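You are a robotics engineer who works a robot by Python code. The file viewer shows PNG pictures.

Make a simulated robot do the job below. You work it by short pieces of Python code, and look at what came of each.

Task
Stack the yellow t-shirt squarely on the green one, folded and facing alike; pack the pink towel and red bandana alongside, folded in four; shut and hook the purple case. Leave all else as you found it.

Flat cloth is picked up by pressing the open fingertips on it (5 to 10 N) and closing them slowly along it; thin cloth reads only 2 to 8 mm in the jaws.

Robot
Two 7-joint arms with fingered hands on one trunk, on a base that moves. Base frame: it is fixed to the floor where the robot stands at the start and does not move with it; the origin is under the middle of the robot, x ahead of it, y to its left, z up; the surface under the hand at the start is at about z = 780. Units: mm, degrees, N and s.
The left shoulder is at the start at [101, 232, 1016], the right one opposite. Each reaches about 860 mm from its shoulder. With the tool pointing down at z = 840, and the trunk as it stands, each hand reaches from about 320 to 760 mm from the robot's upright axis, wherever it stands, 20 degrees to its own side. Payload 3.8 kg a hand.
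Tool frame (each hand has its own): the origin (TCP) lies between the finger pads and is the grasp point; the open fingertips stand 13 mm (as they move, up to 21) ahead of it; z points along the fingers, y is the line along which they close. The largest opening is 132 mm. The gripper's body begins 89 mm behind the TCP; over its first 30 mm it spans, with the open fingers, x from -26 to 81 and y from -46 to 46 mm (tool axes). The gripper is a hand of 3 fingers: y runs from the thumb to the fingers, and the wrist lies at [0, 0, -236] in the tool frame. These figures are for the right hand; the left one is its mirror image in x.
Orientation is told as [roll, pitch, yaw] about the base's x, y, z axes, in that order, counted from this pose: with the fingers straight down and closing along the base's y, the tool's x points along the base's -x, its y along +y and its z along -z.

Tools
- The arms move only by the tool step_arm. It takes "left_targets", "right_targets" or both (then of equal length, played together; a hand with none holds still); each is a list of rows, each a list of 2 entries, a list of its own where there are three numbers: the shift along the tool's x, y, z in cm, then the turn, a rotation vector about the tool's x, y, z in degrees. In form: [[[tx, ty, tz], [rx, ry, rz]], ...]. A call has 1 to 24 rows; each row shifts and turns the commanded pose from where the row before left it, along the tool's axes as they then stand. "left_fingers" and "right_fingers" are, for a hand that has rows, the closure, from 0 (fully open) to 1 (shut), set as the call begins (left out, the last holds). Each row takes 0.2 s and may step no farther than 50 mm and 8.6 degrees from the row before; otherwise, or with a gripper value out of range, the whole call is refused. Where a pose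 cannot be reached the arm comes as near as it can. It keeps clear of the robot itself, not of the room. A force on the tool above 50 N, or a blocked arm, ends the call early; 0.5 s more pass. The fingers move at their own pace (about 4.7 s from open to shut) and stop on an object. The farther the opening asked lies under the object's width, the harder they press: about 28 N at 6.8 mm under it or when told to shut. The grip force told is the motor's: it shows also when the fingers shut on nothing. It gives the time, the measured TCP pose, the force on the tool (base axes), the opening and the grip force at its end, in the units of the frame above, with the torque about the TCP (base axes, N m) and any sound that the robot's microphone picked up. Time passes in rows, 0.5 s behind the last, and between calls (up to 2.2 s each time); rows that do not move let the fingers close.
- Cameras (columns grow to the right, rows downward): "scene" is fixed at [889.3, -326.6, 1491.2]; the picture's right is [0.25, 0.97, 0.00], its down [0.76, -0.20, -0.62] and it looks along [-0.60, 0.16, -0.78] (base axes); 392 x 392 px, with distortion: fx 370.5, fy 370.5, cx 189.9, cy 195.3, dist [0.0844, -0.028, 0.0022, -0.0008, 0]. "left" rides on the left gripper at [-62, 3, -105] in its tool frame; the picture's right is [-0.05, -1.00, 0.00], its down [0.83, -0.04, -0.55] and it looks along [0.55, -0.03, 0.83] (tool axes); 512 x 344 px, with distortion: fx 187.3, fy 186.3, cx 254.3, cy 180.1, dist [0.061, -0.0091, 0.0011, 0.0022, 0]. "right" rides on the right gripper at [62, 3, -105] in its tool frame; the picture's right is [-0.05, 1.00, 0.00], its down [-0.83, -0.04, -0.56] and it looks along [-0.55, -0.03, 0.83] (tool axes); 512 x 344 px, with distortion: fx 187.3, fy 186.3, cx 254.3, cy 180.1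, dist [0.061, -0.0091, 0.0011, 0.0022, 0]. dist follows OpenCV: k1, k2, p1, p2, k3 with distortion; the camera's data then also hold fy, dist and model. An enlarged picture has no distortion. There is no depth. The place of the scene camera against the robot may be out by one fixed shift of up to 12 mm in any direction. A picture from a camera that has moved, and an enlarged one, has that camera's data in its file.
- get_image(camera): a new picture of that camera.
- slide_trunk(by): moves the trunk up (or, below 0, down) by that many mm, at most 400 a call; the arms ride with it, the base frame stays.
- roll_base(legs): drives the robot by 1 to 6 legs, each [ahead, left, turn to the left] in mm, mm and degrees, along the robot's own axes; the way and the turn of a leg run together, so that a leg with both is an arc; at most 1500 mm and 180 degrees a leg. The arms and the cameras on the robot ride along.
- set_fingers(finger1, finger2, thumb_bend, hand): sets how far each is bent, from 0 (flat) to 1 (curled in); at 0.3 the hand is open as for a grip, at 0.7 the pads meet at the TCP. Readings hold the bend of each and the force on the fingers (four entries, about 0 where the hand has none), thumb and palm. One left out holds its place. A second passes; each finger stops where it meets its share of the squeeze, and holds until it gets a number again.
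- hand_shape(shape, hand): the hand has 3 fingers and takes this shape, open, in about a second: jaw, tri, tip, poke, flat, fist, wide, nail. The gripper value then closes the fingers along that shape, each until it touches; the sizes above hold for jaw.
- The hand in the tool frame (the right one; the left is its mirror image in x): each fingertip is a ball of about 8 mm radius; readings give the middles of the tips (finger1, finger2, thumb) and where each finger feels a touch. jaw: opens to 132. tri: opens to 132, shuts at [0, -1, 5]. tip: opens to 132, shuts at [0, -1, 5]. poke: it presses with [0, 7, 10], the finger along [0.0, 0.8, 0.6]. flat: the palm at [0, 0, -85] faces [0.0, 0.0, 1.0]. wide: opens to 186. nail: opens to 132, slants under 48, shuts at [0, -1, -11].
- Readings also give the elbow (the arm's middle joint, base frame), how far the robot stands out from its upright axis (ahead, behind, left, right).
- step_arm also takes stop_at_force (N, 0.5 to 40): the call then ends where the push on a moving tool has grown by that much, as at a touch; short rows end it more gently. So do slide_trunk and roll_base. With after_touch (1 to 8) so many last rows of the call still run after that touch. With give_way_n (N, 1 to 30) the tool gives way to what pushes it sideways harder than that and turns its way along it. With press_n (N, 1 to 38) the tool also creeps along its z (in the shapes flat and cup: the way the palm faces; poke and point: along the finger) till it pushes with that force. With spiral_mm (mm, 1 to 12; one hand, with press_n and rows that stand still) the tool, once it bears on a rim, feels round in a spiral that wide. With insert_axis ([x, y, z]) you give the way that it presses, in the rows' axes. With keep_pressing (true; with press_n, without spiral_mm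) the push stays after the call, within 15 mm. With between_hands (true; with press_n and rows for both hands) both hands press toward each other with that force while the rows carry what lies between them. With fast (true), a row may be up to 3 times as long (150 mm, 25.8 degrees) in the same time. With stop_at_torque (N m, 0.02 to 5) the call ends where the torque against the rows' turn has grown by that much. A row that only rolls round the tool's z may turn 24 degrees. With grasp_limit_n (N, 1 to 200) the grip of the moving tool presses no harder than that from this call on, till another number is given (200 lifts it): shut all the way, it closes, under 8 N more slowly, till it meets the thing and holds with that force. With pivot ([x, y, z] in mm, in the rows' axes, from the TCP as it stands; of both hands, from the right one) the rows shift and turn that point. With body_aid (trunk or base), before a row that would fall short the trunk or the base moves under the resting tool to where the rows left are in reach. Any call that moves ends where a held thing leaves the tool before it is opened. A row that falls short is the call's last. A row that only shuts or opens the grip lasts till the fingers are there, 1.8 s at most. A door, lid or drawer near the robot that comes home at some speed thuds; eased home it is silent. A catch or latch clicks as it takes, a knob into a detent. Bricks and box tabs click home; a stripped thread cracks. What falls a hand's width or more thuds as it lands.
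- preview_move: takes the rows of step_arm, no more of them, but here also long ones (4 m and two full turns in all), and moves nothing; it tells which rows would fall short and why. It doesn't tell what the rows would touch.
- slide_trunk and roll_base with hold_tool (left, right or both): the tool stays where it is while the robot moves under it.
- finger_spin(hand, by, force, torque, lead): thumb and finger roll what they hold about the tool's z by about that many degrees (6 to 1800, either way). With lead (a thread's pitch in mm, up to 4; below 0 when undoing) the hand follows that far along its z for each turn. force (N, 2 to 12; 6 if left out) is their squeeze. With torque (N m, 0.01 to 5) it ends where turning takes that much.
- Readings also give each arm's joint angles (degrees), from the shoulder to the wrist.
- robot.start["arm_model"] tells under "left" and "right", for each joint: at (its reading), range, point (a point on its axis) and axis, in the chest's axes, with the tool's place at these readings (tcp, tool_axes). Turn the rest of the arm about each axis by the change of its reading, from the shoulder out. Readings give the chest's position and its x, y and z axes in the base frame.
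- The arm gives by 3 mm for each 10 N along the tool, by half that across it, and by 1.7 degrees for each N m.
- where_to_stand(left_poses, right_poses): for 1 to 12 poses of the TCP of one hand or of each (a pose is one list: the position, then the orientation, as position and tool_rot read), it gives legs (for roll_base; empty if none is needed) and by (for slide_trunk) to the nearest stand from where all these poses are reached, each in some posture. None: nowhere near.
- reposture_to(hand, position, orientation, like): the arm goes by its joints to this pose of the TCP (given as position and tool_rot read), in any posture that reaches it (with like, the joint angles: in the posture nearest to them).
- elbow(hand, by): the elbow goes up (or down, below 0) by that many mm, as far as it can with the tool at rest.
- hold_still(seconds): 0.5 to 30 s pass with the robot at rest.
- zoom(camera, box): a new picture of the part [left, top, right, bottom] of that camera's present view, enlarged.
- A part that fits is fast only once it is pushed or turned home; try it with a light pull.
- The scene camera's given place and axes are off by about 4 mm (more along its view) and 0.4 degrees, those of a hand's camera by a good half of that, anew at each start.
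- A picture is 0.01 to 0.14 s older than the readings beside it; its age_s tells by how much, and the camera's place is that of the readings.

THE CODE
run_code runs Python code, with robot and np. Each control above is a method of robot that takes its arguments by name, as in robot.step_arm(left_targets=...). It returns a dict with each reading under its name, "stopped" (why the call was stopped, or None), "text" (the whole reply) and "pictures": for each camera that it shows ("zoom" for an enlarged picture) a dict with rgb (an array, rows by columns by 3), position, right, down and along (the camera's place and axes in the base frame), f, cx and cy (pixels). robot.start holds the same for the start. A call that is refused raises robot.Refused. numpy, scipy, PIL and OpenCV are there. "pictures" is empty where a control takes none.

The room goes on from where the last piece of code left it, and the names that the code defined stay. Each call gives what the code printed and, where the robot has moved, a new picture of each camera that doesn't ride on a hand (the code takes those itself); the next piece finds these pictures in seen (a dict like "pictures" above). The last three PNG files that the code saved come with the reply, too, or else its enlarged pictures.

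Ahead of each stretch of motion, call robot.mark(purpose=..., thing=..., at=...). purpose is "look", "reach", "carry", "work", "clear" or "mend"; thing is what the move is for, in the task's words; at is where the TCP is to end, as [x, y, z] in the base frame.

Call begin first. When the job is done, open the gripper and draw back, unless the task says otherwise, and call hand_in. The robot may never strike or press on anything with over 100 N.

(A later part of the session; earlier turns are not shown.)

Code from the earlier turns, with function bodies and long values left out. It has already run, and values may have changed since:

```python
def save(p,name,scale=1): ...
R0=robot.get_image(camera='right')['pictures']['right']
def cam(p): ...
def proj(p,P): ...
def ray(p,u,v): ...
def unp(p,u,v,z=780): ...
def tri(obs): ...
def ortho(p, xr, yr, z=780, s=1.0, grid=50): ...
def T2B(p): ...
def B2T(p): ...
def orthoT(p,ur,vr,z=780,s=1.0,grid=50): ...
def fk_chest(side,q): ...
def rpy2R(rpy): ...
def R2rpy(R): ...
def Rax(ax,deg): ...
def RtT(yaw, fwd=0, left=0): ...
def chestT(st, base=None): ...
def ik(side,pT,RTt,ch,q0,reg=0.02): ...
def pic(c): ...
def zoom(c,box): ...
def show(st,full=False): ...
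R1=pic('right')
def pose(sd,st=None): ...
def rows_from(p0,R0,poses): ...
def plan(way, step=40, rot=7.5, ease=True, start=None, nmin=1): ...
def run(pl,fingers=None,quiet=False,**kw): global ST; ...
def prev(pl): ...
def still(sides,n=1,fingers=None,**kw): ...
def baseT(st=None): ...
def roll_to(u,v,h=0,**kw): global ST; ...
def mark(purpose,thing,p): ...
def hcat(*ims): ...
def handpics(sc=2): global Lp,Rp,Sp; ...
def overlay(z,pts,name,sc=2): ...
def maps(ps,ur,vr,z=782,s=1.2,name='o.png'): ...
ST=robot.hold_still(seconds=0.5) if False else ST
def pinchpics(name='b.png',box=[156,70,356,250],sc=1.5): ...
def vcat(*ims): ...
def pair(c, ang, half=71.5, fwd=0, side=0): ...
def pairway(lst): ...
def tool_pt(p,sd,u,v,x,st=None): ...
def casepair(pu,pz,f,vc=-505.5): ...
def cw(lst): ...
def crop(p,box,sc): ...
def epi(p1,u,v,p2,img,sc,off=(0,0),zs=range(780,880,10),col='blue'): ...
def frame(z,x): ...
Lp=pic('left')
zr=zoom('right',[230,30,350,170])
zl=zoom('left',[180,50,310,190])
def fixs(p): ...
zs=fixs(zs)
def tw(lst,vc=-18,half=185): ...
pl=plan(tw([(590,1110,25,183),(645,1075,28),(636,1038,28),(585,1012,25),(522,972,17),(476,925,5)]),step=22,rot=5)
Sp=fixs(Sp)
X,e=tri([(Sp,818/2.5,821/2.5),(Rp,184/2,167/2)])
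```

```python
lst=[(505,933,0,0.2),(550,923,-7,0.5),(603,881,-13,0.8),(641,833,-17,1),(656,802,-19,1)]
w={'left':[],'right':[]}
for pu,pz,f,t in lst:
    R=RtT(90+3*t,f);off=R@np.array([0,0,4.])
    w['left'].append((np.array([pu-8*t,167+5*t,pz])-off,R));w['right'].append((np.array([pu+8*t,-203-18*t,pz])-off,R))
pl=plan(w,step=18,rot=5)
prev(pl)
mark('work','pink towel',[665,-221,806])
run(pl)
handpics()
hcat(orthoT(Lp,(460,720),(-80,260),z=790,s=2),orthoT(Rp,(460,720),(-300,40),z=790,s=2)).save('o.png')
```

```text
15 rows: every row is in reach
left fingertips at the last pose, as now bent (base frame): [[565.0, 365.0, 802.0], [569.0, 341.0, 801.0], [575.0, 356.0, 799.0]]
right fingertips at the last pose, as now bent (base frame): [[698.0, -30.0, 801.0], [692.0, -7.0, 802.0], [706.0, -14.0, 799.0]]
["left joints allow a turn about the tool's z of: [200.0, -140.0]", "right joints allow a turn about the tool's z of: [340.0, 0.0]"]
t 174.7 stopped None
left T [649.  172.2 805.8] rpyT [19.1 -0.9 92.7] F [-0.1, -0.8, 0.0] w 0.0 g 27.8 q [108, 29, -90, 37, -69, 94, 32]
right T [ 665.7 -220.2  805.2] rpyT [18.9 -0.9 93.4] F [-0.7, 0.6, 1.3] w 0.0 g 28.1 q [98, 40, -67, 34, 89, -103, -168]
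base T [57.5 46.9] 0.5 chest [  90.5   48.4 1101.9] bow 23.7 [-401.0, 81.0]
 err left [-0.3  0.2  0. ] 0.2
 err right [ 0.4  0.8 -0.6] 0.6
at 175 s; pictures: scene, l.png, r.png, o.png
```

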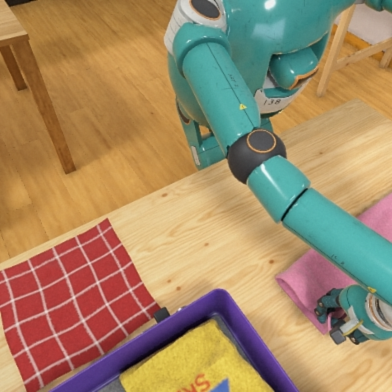

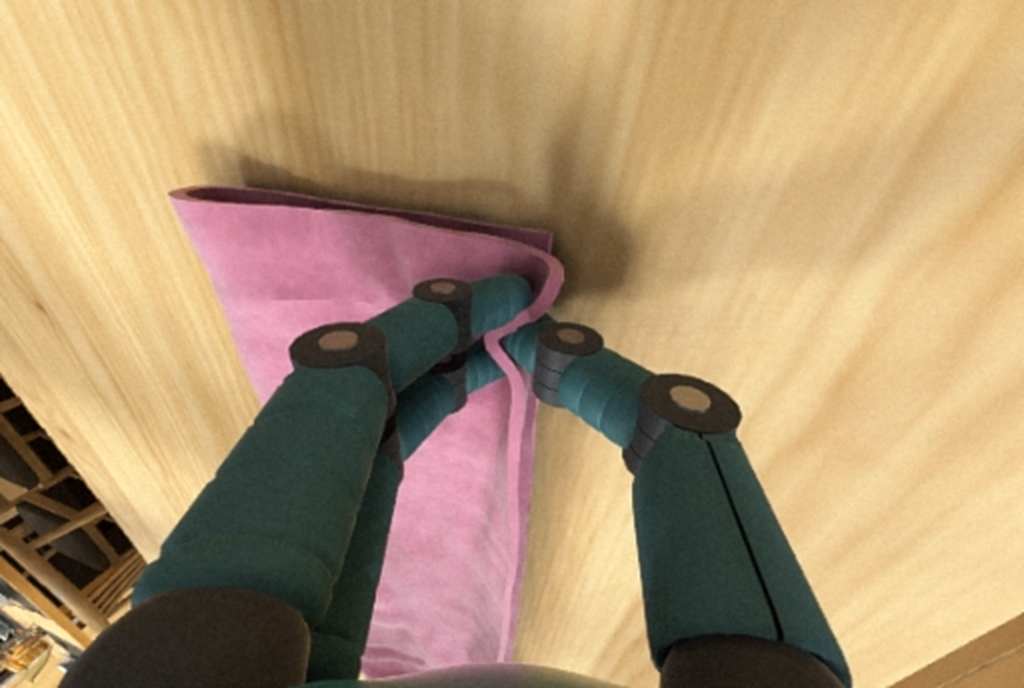

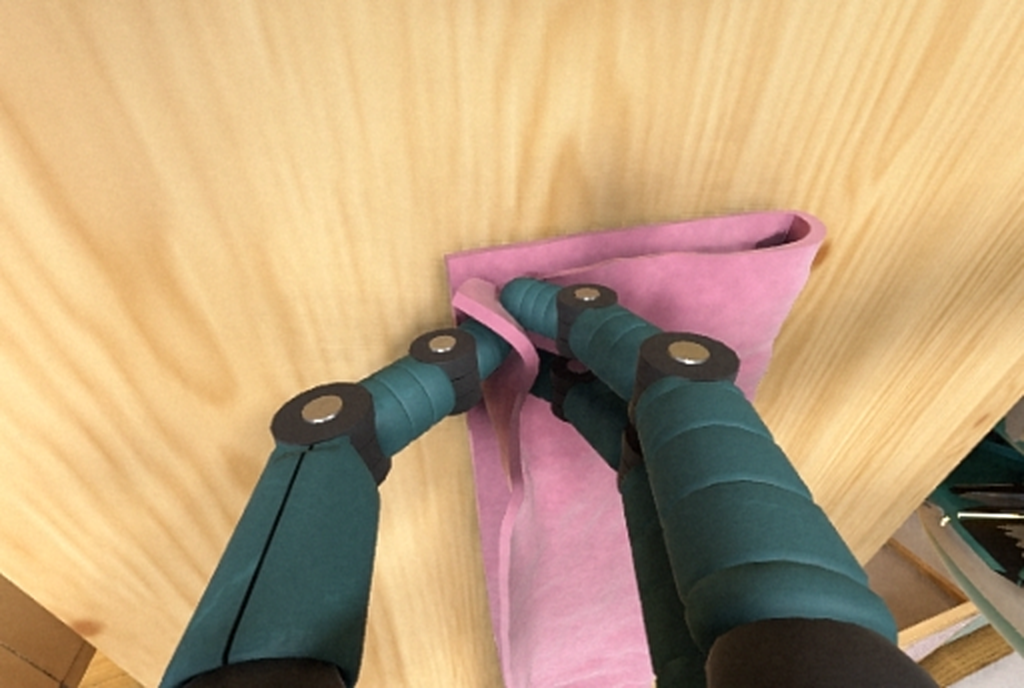

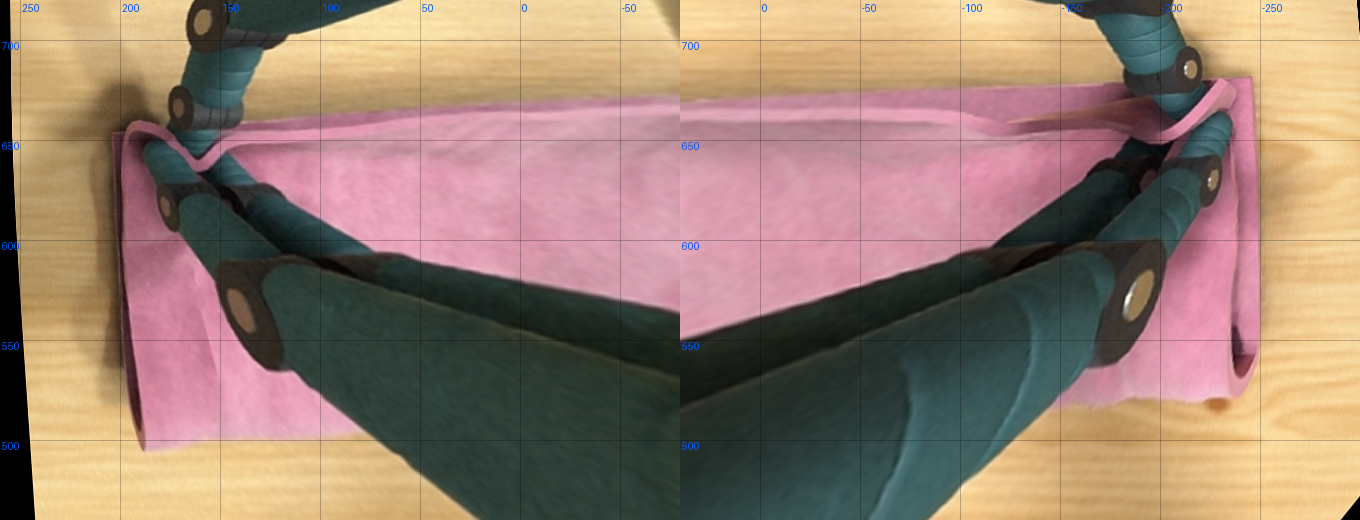

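```python
mark('clear','pink towel',[692,-220,810])
pl=plan({'left':[([653,172,807],RtT(93,-13)),([662,172,808],RtT(93,-6)),([676,173,809],RtT(93,-2))],'right':[([670,-220,807],RtT(92,-13)),([679,-220,808],RtT(90,-6)),([694,-219,809],RtT(88,-2))]},step=7,rot=4,ease=False)
run(pl,{'left':0.83,'right':0.83},quiet=True)
mark('reach','pink towel',[578,186,865])
pl=plan({'left':[([672,185,850],RtT(93,0)),([620,300,910],RtT(92,3)),([540,390,950],RtT(90,5)),([520,410,960],RtT(90,5))],
         'right':[([688,-210,850],RtT(82,0)),([650,-70,890],RtT(50,0)),([600,90,890],RtT(15,0,-3)),([578,180,865],RtT(3,0,-5))]},step=40)
prev(pl)
run(pl,{'right':0.74})
handpics()
hcat(orthoT(Lp,(440,740),(-280,260),z=790,s=1.4),orthoT(Rp,(440,740),(-280,260),z=790,s=1.4)).save('o.png')
```

```text
["left joints allow a turn about the tool's z of: [210.0, -130.0]", "right joints allow a turn about the tool's z of: [320.0, -20.0]"]
14 rows: every row is in reach
left fingertips at the last pose, as now bent (base frame): [[356.0, 549.0, 953.0], [363.0, 526.0, 953.0], [397.0, 549.0, 958.0]]
right fingertips at the last pose, as now bent (base frame): [[484.0, 349.0, 860.0], [506.0, 358.0, 860.0], [505.0, 327.0, 865.0]]
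["left joints allow a turn about the tool's z of: [210.0, -130.0]", "right joints allow a turn about the tool's z of: [200.0, -140.0]"]
t 179.7 stopped None
left T [520.  409.1 960.4] rpyT [-5.1 -0.2 90.2] F [0.0, 0.4, -0.4] w 21.6 g 0.0 q [121, 98, -90, 113, -77, 83, 39]
right T [577.5 180.  865.8] rpyT [-4.9  0.3  3.3] F [0.0, 0.3, 0.0] w 35.3 g 0.1 q [113, 7, -68, 52, 81, -97, -25]
base T [57.5 46.9] 0.5 chest [  91.3   48.3 1101.2] bow 23.8 [-401.0, 81.0]
 err left [ 0.  -0.9  0.4] 0.3
 err right [-0.5  0.   0.8] 0.3
at 180 s; pictures: scene, l.png, r.png, o.png
```

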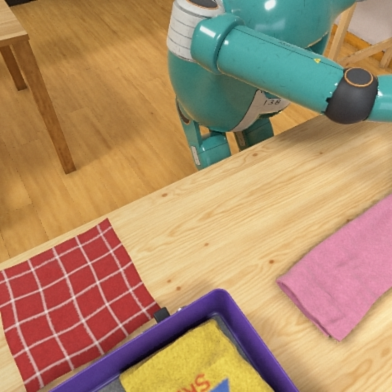

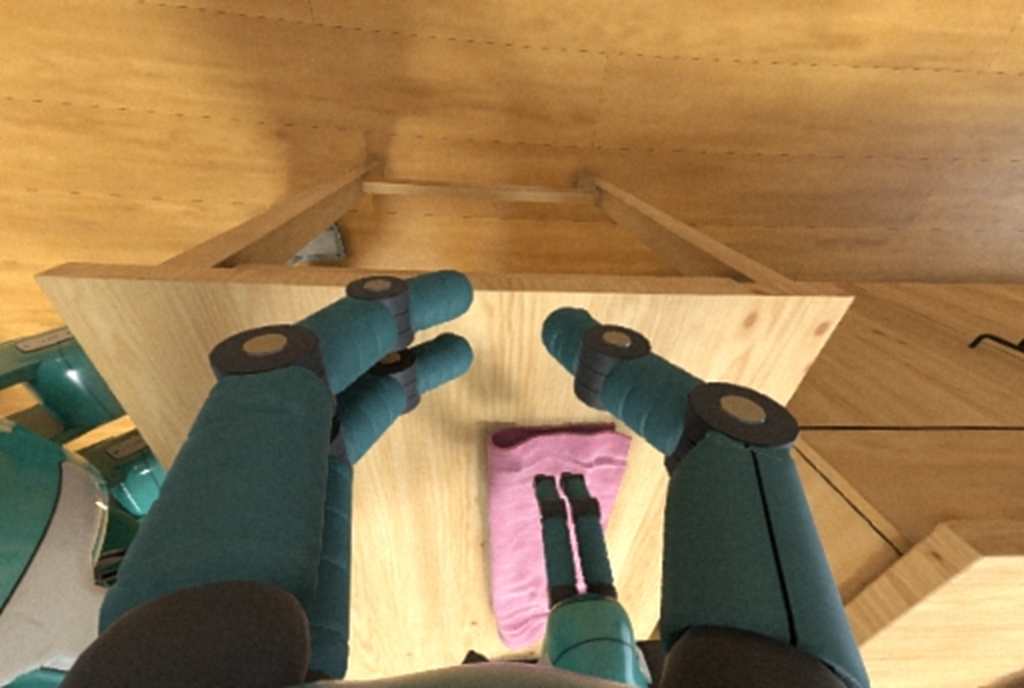

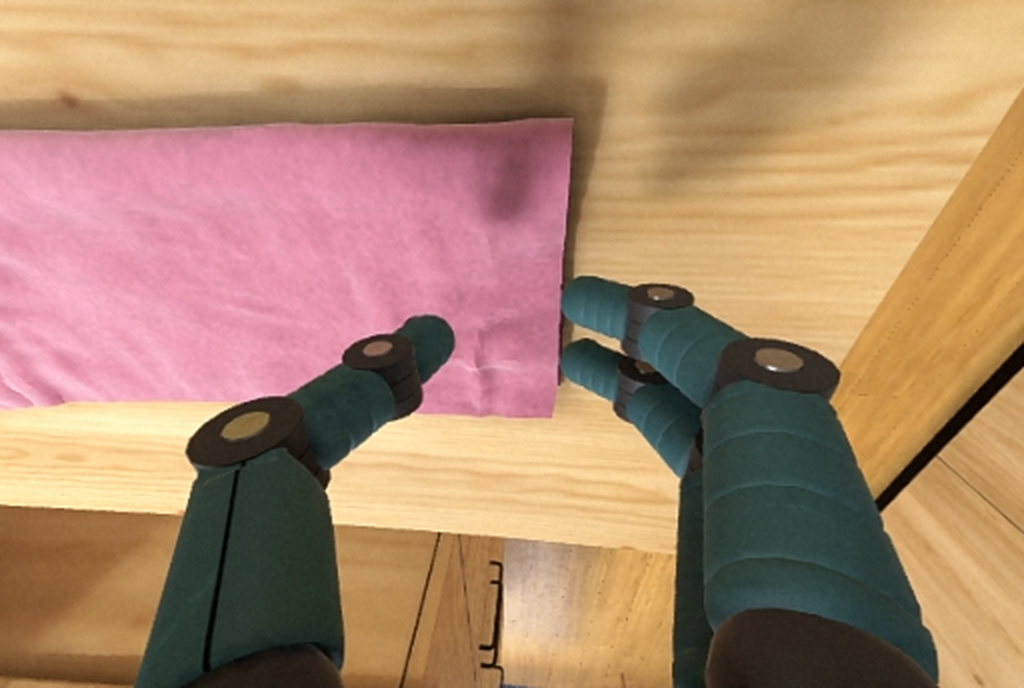

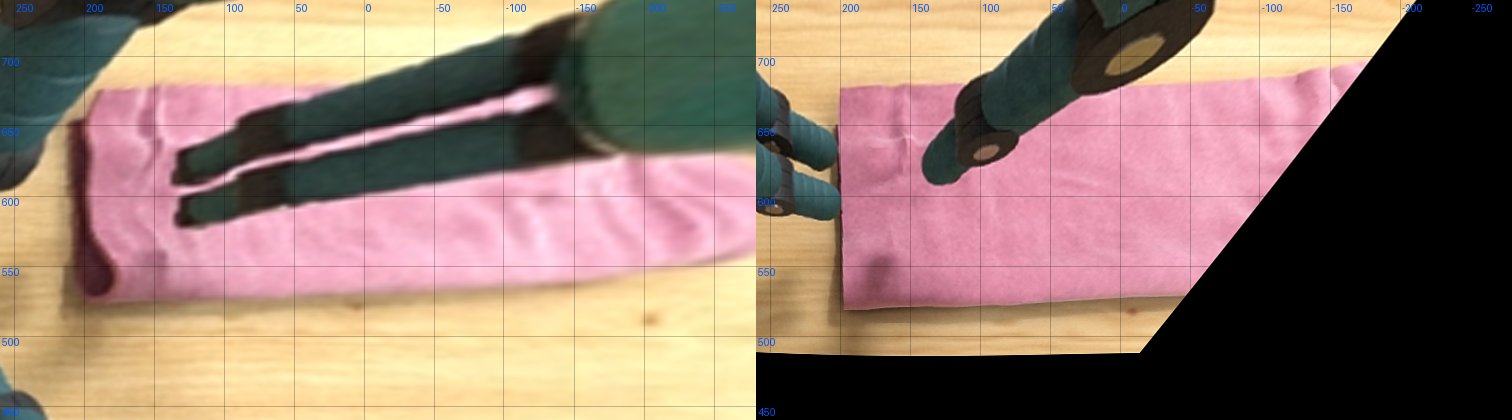

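```python
zl=zoom('left',[230,195,330,262]);zs=fixs(zoom('scene',[265,190,392,350]))
save(zl,'a.png',2);save(zs,'b.png',2.5)
orthoT(zs,(480,740),(-300,60),z=790,s=2.5).save('o.png')
```

```text
at 180 s; pictures: a.png, b.png, o.png
```

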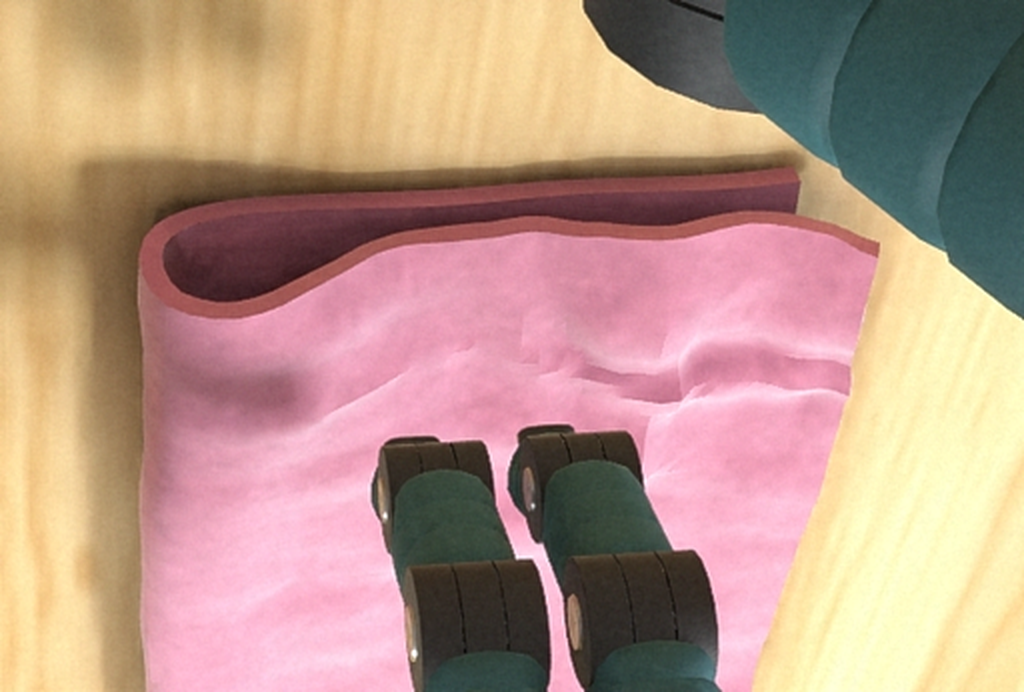

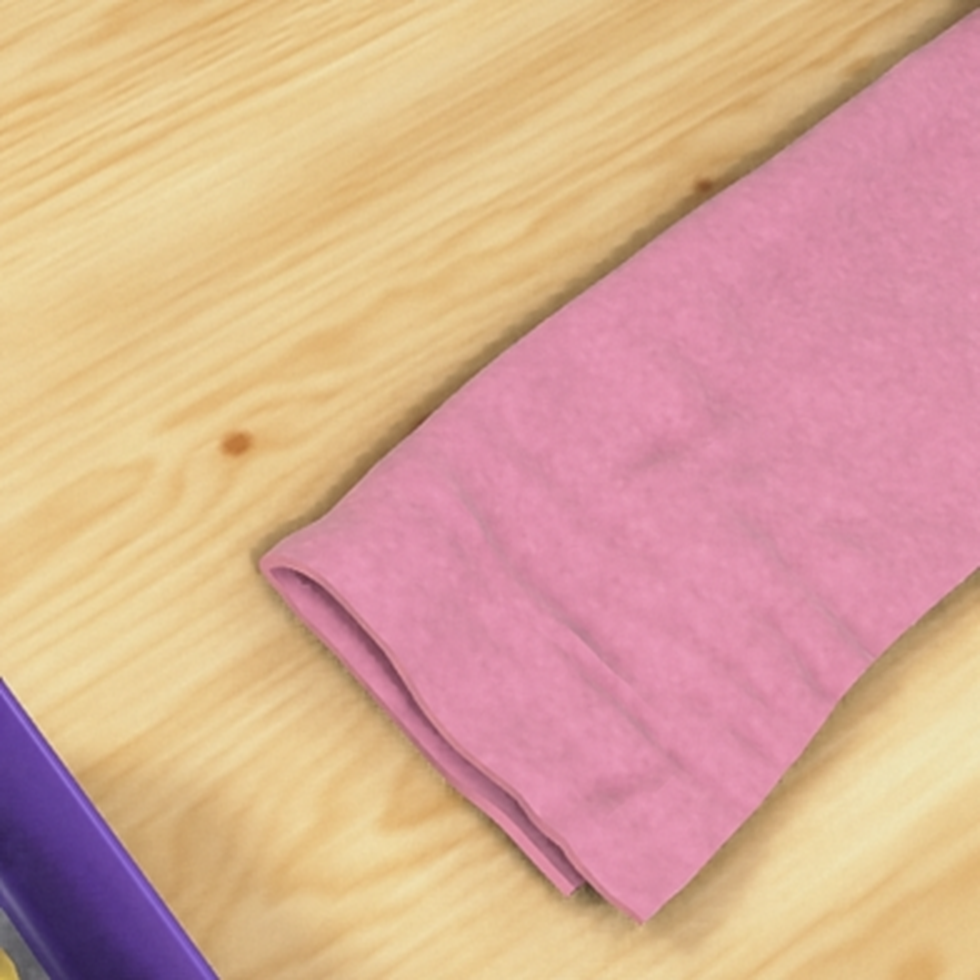

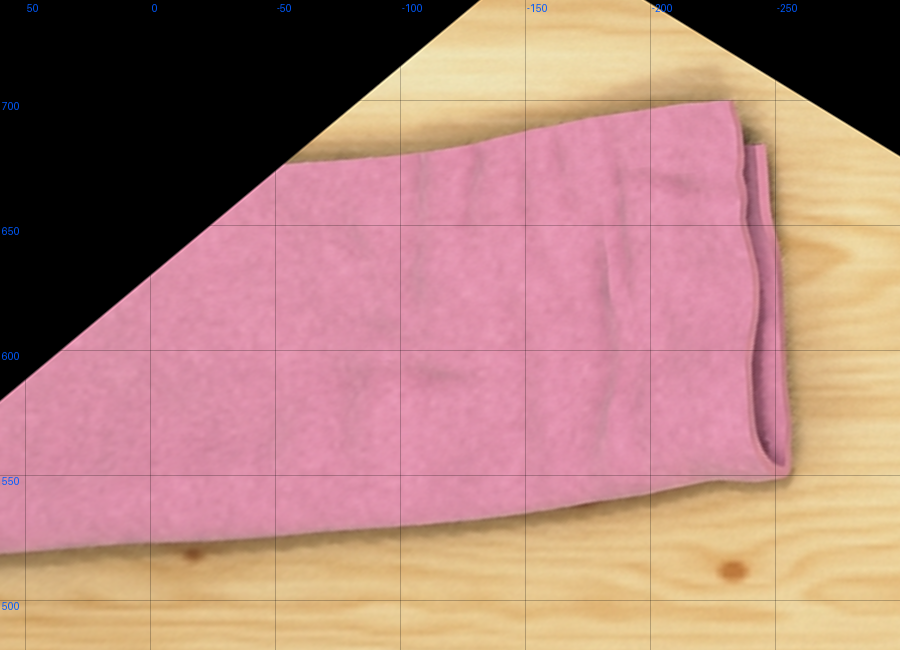

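```python
mark('reach','pink towel',[592,188,800])
run(plan({'right':[([592,189,810],RtT(1,0,-5))]},step=20),quiet=True)
still(['right'],n=5,press_n=8)
still(['right'],n=7,fingers={'right':1},press_n=8)
print(ST['right_fingertips'])
zr=zoom('right',[140,50,370,240]);save(zr,'a.png',2)
zl=zoom('left',[230,185,330,262]);save(zl,'b.png',2)
```

```text
["right joints allow a turn about the tool's z of: [200.0, -140.0]"]
["right joints allow a turn about the tool's z of: [200.0, -140.0]"]
t 182.4 stopped None
left T [519.2 409.3 959.8] rpyT [-5.1 -0.2 90.2] F [0.5, 0.2, -0.5] w 21.6 g 0.0 q [121, 98, -90, 113, -77, 83, 39]
right T [592.1 187.8 799. ] rpyT [-5.   0.   0.7] F [-0.1, 0.1, 9.1] w 33.9 g 0.0 q [109, 0, -70, 38, 77, -91, -30]
base T [57.5 46.9] 0.5 chest [  90.7   48.2 1101.3] bow 23.7 [-401.0, 81.0]
 err right [ -0.4  -0.4 -10.1] 0.2
["right joints allow a turn about the tool's z of: [200.0, -140.0]"]
t 185.8 stopped None
left T [519.3 409.  960.2] rpyT [-5.1 -0.2 90.2] F [0.0, 0.2, -0.6] w 21.6 g 0.0 q [121, 98, -90, 113, -77, 83, 39]
right T [592.7 186.3 797. ] rpyT [-5.5  0.   0.7] F [0.1, -2.0, 8.2] w 6.2 g 28.0 q [109, 0, -70, 37, 76, -91, -30]
base T [57.5 46.9] 0.5 chest [  90.8   48.  1101.2] bow 23.7 [-401.0, 81.0]
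 err right [ 0.6 -1.5 -2. ] 0.5
[[12.0, 1.0, 4.1], [-11.2, 1.0, 4.9], [0.1, -18.8, 2.7]]
at 186 s; pictures: scene, a.png, b.png
```

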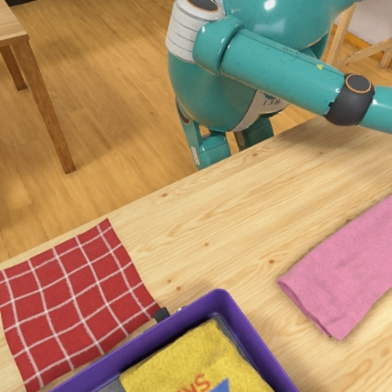

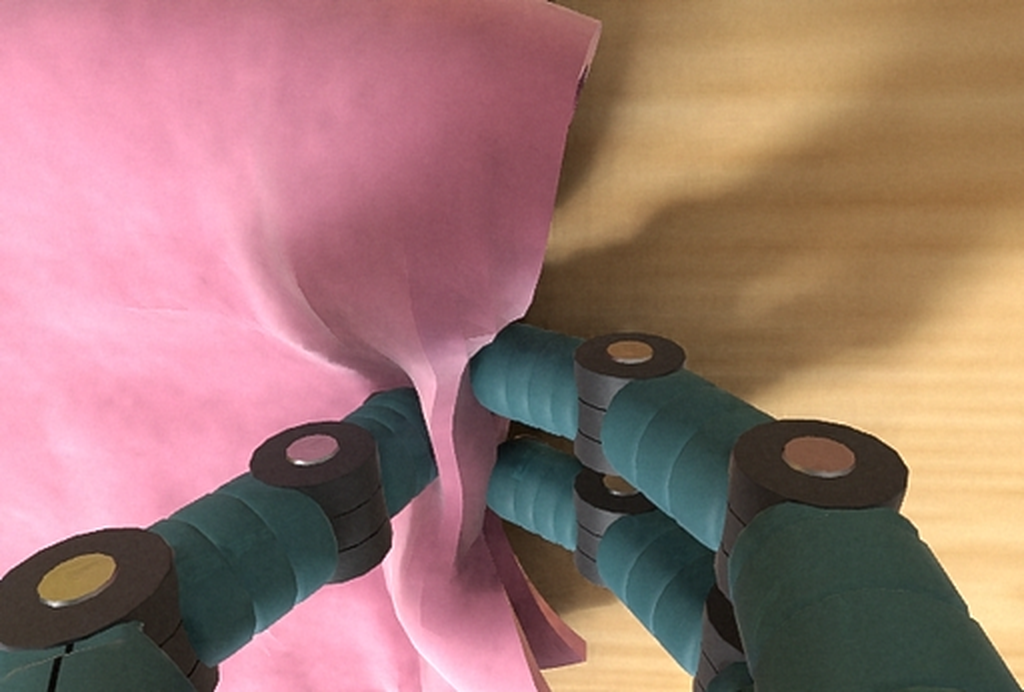

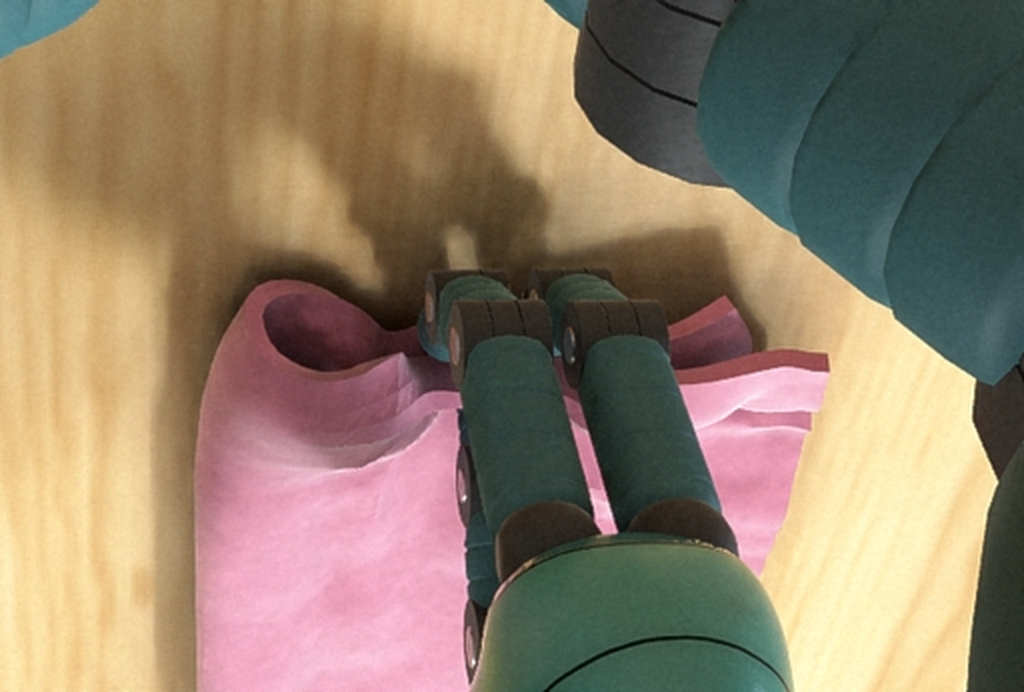

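```python
def rp(pu,pv,pz,yaw,side,y0=-9):
    R=Rax('z',yaw)@RtT(0,0,side);return (np.array([pu,pv,pz])-R@np.array([0,y0,4.]),R)
mark('work','pink towel',[619,-222,812])
pl=plan({'right':[rp(592,166,822,1,-5),rp(595,110,893,1,-2),rp(599,55,955,2,2),rp(604,-20,985,2.5,8)]},step=24)
run(pl)
handpics();zs=fixs(zoom('scene',[240,120,392,350]));save(zs,'s.png',2.5)
zl=zoom('left',[200,215,340,344]);save(zl,'l.png',2)
```

```text
["right joints allow a turn about the tool's z of: [200.0, -140.0]"]
t 188.9 stopped None
left T [519.7 409.5 959.9] rpyT [-5.1 -0.2 90.2] F [0.0, -0.1, -0.4] w 21.6 g 0.0 q [121, 98, -90, 113, -77, 83, 39]
right T [603.2 -13.3 986. ] rpyT [8.7 0.2 2.4] F [0.0, 0.0, -0.3] w 6.2 g 27.9 q [105, 45, -50, 85, 92, -104, -29]
base T [57.5 46.9] 0.5 chest [  91.3   48.3 1101.2] bow 23.8 [-400.0, 81.0]
 err right [-0.5 -1.7 -4.2] 0.7
at 190 s; pictures: scene, r.png, s.png, l.png
```

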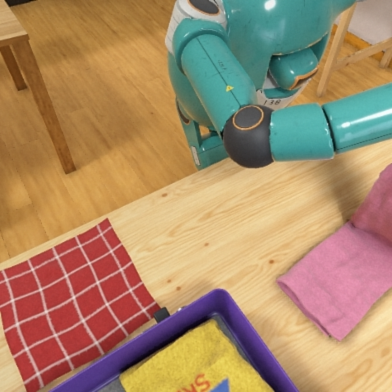

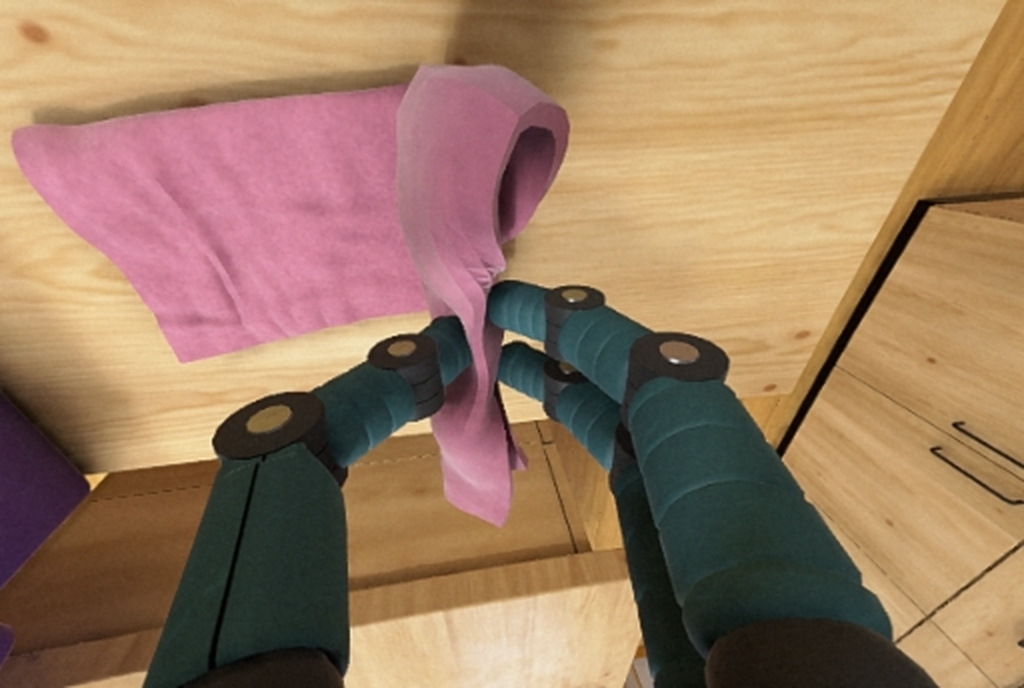

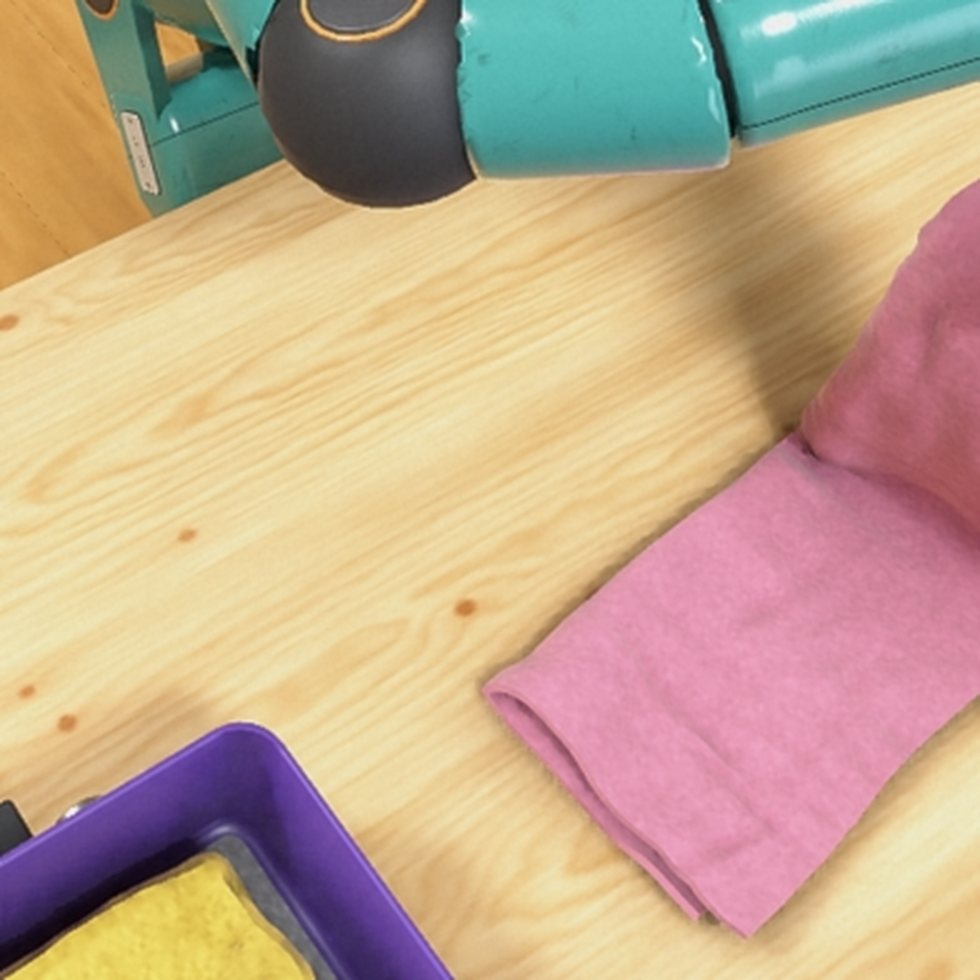

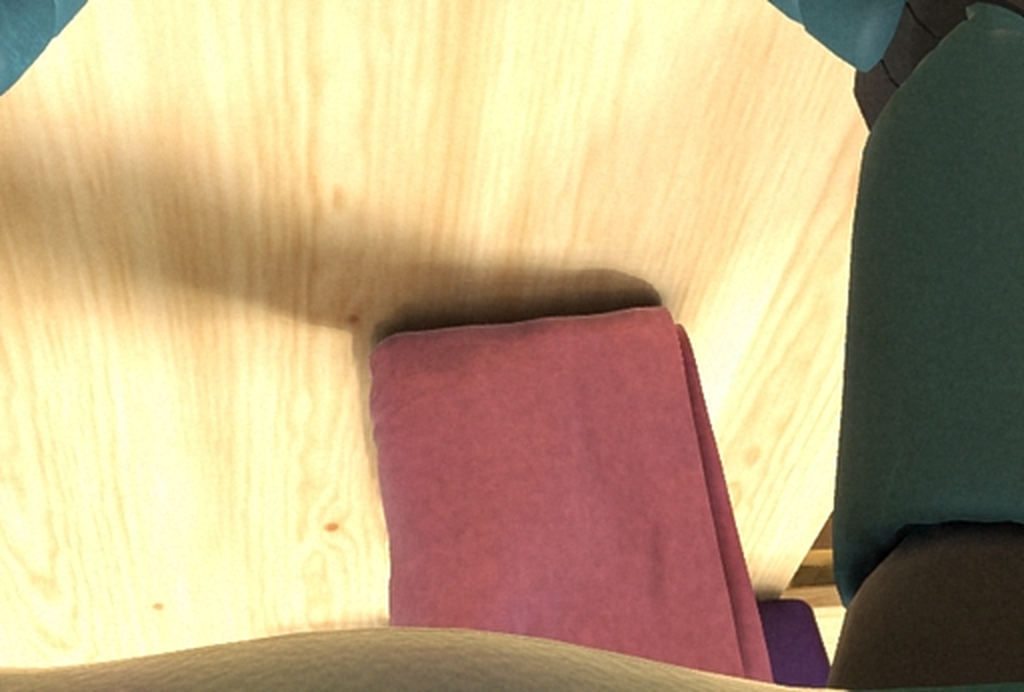

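```python
print(B2T(unp(zs,697/2.5,918/2.5,785)).round(),B2T(unp(zs,485/2.5,690/2.5,790)).round())
pl=plan({'right':[rp(609,-100,964,3,14),rp(613,-152,910,3.5,19),rp(616,-196,855,4,24),rp(618,-220,822,4,27),rp(619,-226,810,4,28)]},step=22)
run(pl)
Rp=pic('right');zr=zoom('right',[140,30,512,280]);save(zr,'r.png',2)
zs=fixs(zoom('scene',[255,200,392,360]));save(zs,'s.png',2.5)
```

```text
[ 682. -241.  785.] [ 551. -253.  790.]
["right joints allow a turn about the tool's z of: [250.0, -100.0]"]
t 192.8 stopped None
left T [519.7 409.4 960. ] rpyT [-5.1 -0.2 90.2] F [-0.1, -0.1, -0.6] w 21.6 g 0.1 q [121, 98, -90, 113, -77, 83, 39]
right T [ 620.8 -219.8  818.3] rpyT [28.  -0.3  4.3] F [-0.3, 0.4, 1.0] w 5.9 g 28.0 q [70, 66, -39, 78, 101, -83, -72]
base T [57.5 46.9] 0.5 chest [  91.3   48.3 1101.2] bow 23.8 [-400.0, 81.0]
 err right [2.2 0.1 0.5] 0.4
at 193 s; pictures: scene, r.png, s.png
```

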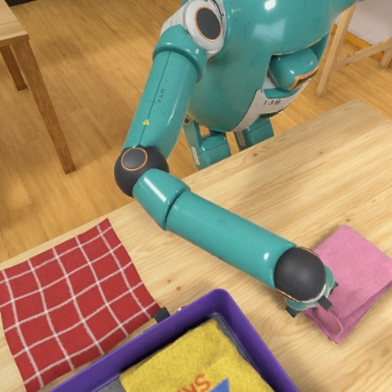

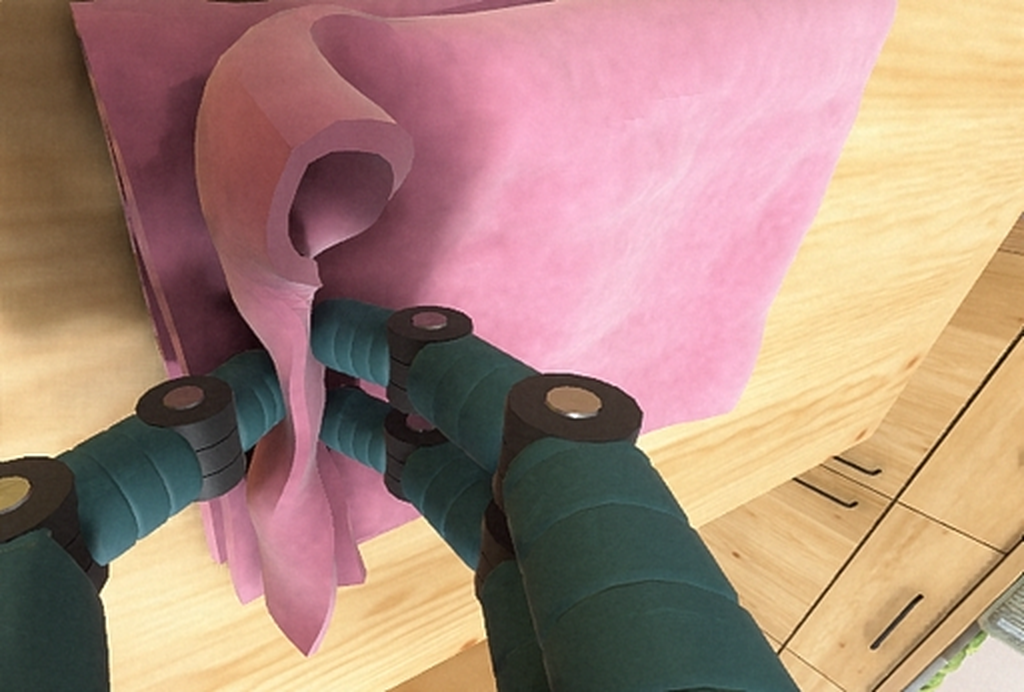

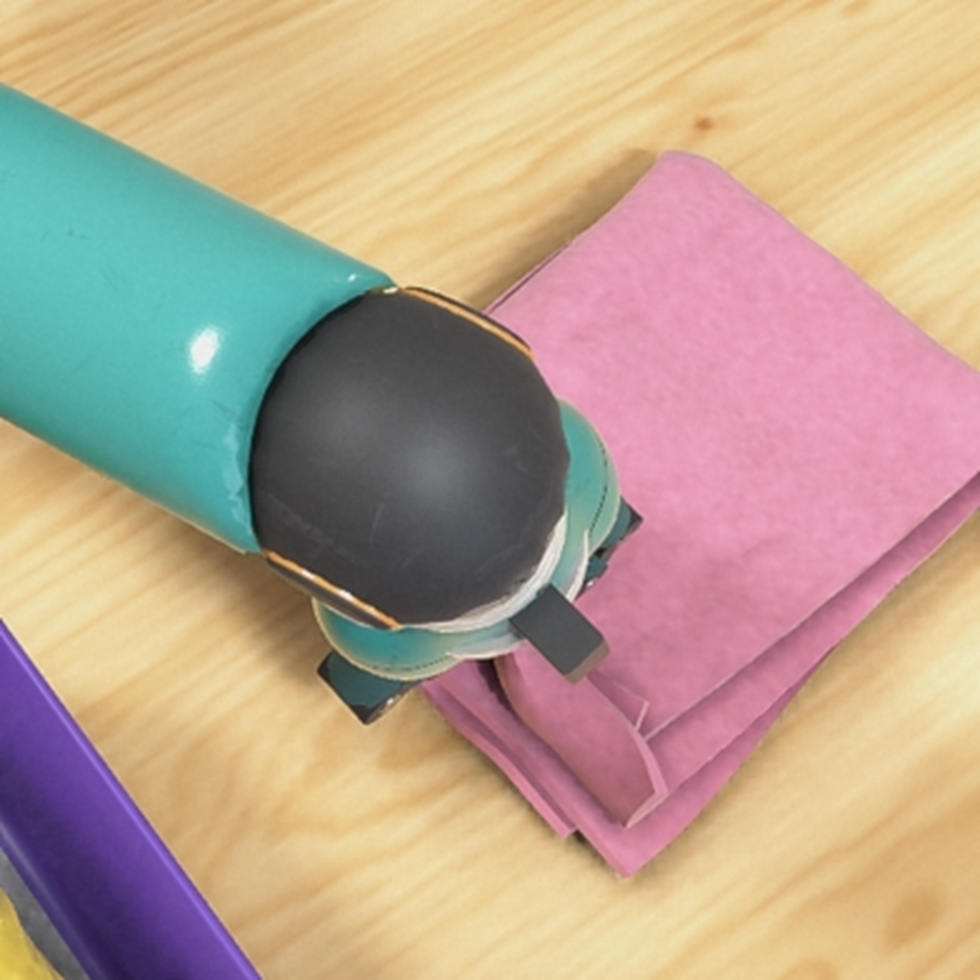

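```python
mark('clear','pink towel',[619,-235,870])
P,R=pose('right')
pl={'right':[(P+np.array([0,-0.8,1.8])*i,R) for i in range(1,6)]}
pl3=plan({'right':[([620,-240,850],RtT(4,0,20)),([618,-225,885],RtT(4,0,10))]},step=16,start={'right':pl['right'][-1]})
run({'right':pl['right']+pl3['right']},{'right':0.74})
Rp=pic('right');save(Rp,'r.png',2)
zs=fixs(zoom('scene',[255,200,392,360]));save(zs,'s.png',2.5)
```

```text
["right joints allow a turn about the tool's z of: [220.0, -110.0]"]
t 195.5 stopped None
left T [519.9 409.4 959.8] rpyT [-5.  -0.2 90.2] F [-0.1, -0.2, -0.7] w 21.6 g 0.1 q [121, 98, -90, 113, -77, 83, 39]
right T [ 617.1 -225.3  884. ] rpyT [ 9.6 -0.6  3.7] F [0.2, -0.1, 0.0] w 34.7 g 0.0 q [82, 68, -44, 88, 90, -94, -56]
base T [57.5 46.9] 0.5 chest [  91.4   48.3 1101.1] bow 23.8 [-400.0, 81.0]
 err right [-0.9 -0.3 -1. ] 0.5
at 195 s; pictures: scene, r.png, s.png
```

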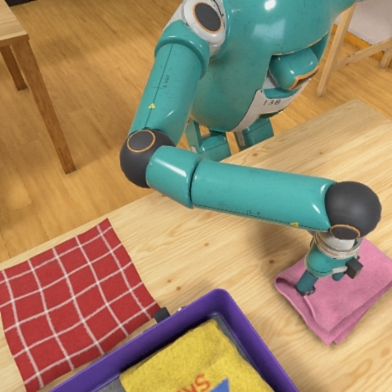

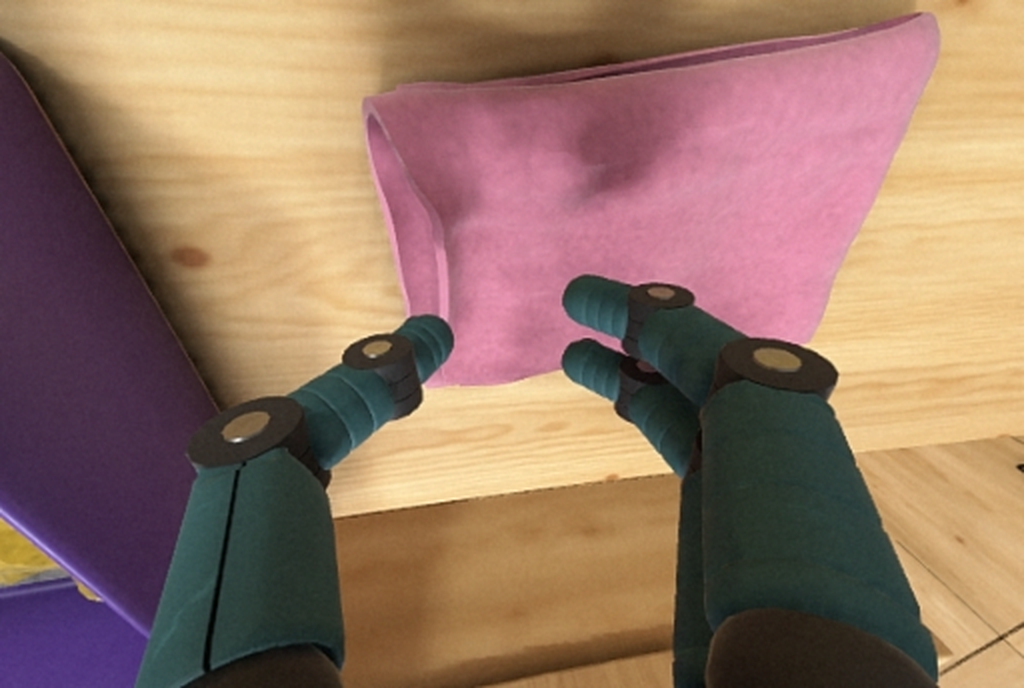

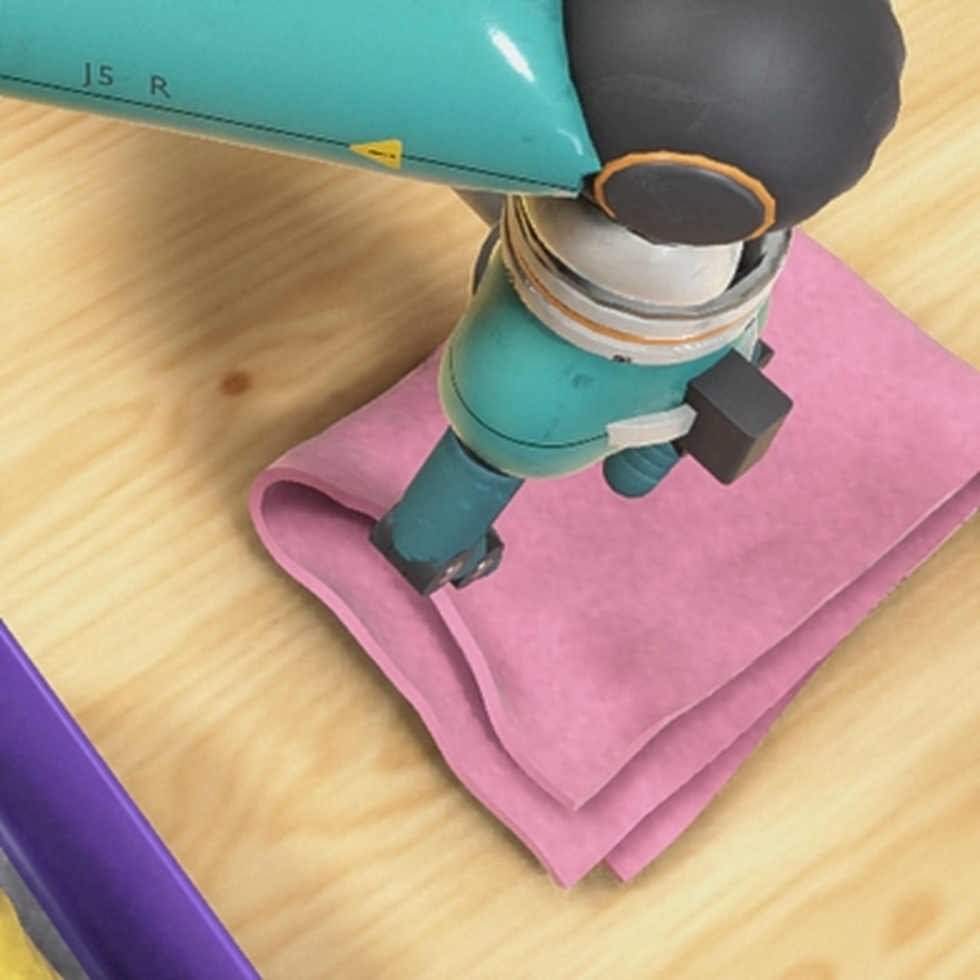

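```python
X,e=tri([(R1,82/2,345/2),(R0,2/2,410/2)]);print('brown',B2T(X).round(),e)
orthoT(R1,(-200,1200),(-1900,-500),z=450,s=0.5,grid=100).save('c.png')
mark('reach','pink towel',[603,-35,865])
run(plan({'right':[([610,-130,890],RtT(4,0,2)),([603,-38,868],RtT(4,0,-5))]},step=36),{'right':0.70})
Rp=pic('right');zs=fixs(zoom('scene',[255,200,392,360]));save(zs,'s.png',2.5)
hcat(orthoT(Rp,(490,740),(-300,30),z=798,s=2),orthoT(zs,(490,740),(-300,30),z=798,s=2)).save('o.png')
```

```text
brown [ 256. -891.  788.] [8.01950980069758, 8.019509800697532]
["right joints allow a turn about the tool's z of: [200.0, -140.0]"]
t 197.2 stopped None
left T [519.8 409.5 959.9] rpyT [-5.  -0.2 90.2] F [-0.2, -0.2, -0.2] w 21.6 g 0.1 q [121, 98, -90, 113, -77, 83, 39]
right T [602.2 -37.3 869.4] rpyT [-4.9  0.3  4. ] F [0.2, 0.0, 0.0] w 38.6 g 0.1 q [97, 41, -58, 86, 78, -104, -30]
base T [57.5 46.9] 0.5 chest [  91.4   48.4 1100.9] bow 23.8 [-400.0, 81.0]
 err right [-0.8  0.7  1.4] 0.1
at 197 s; pictures: scene, c.png, s.png, o.png
```

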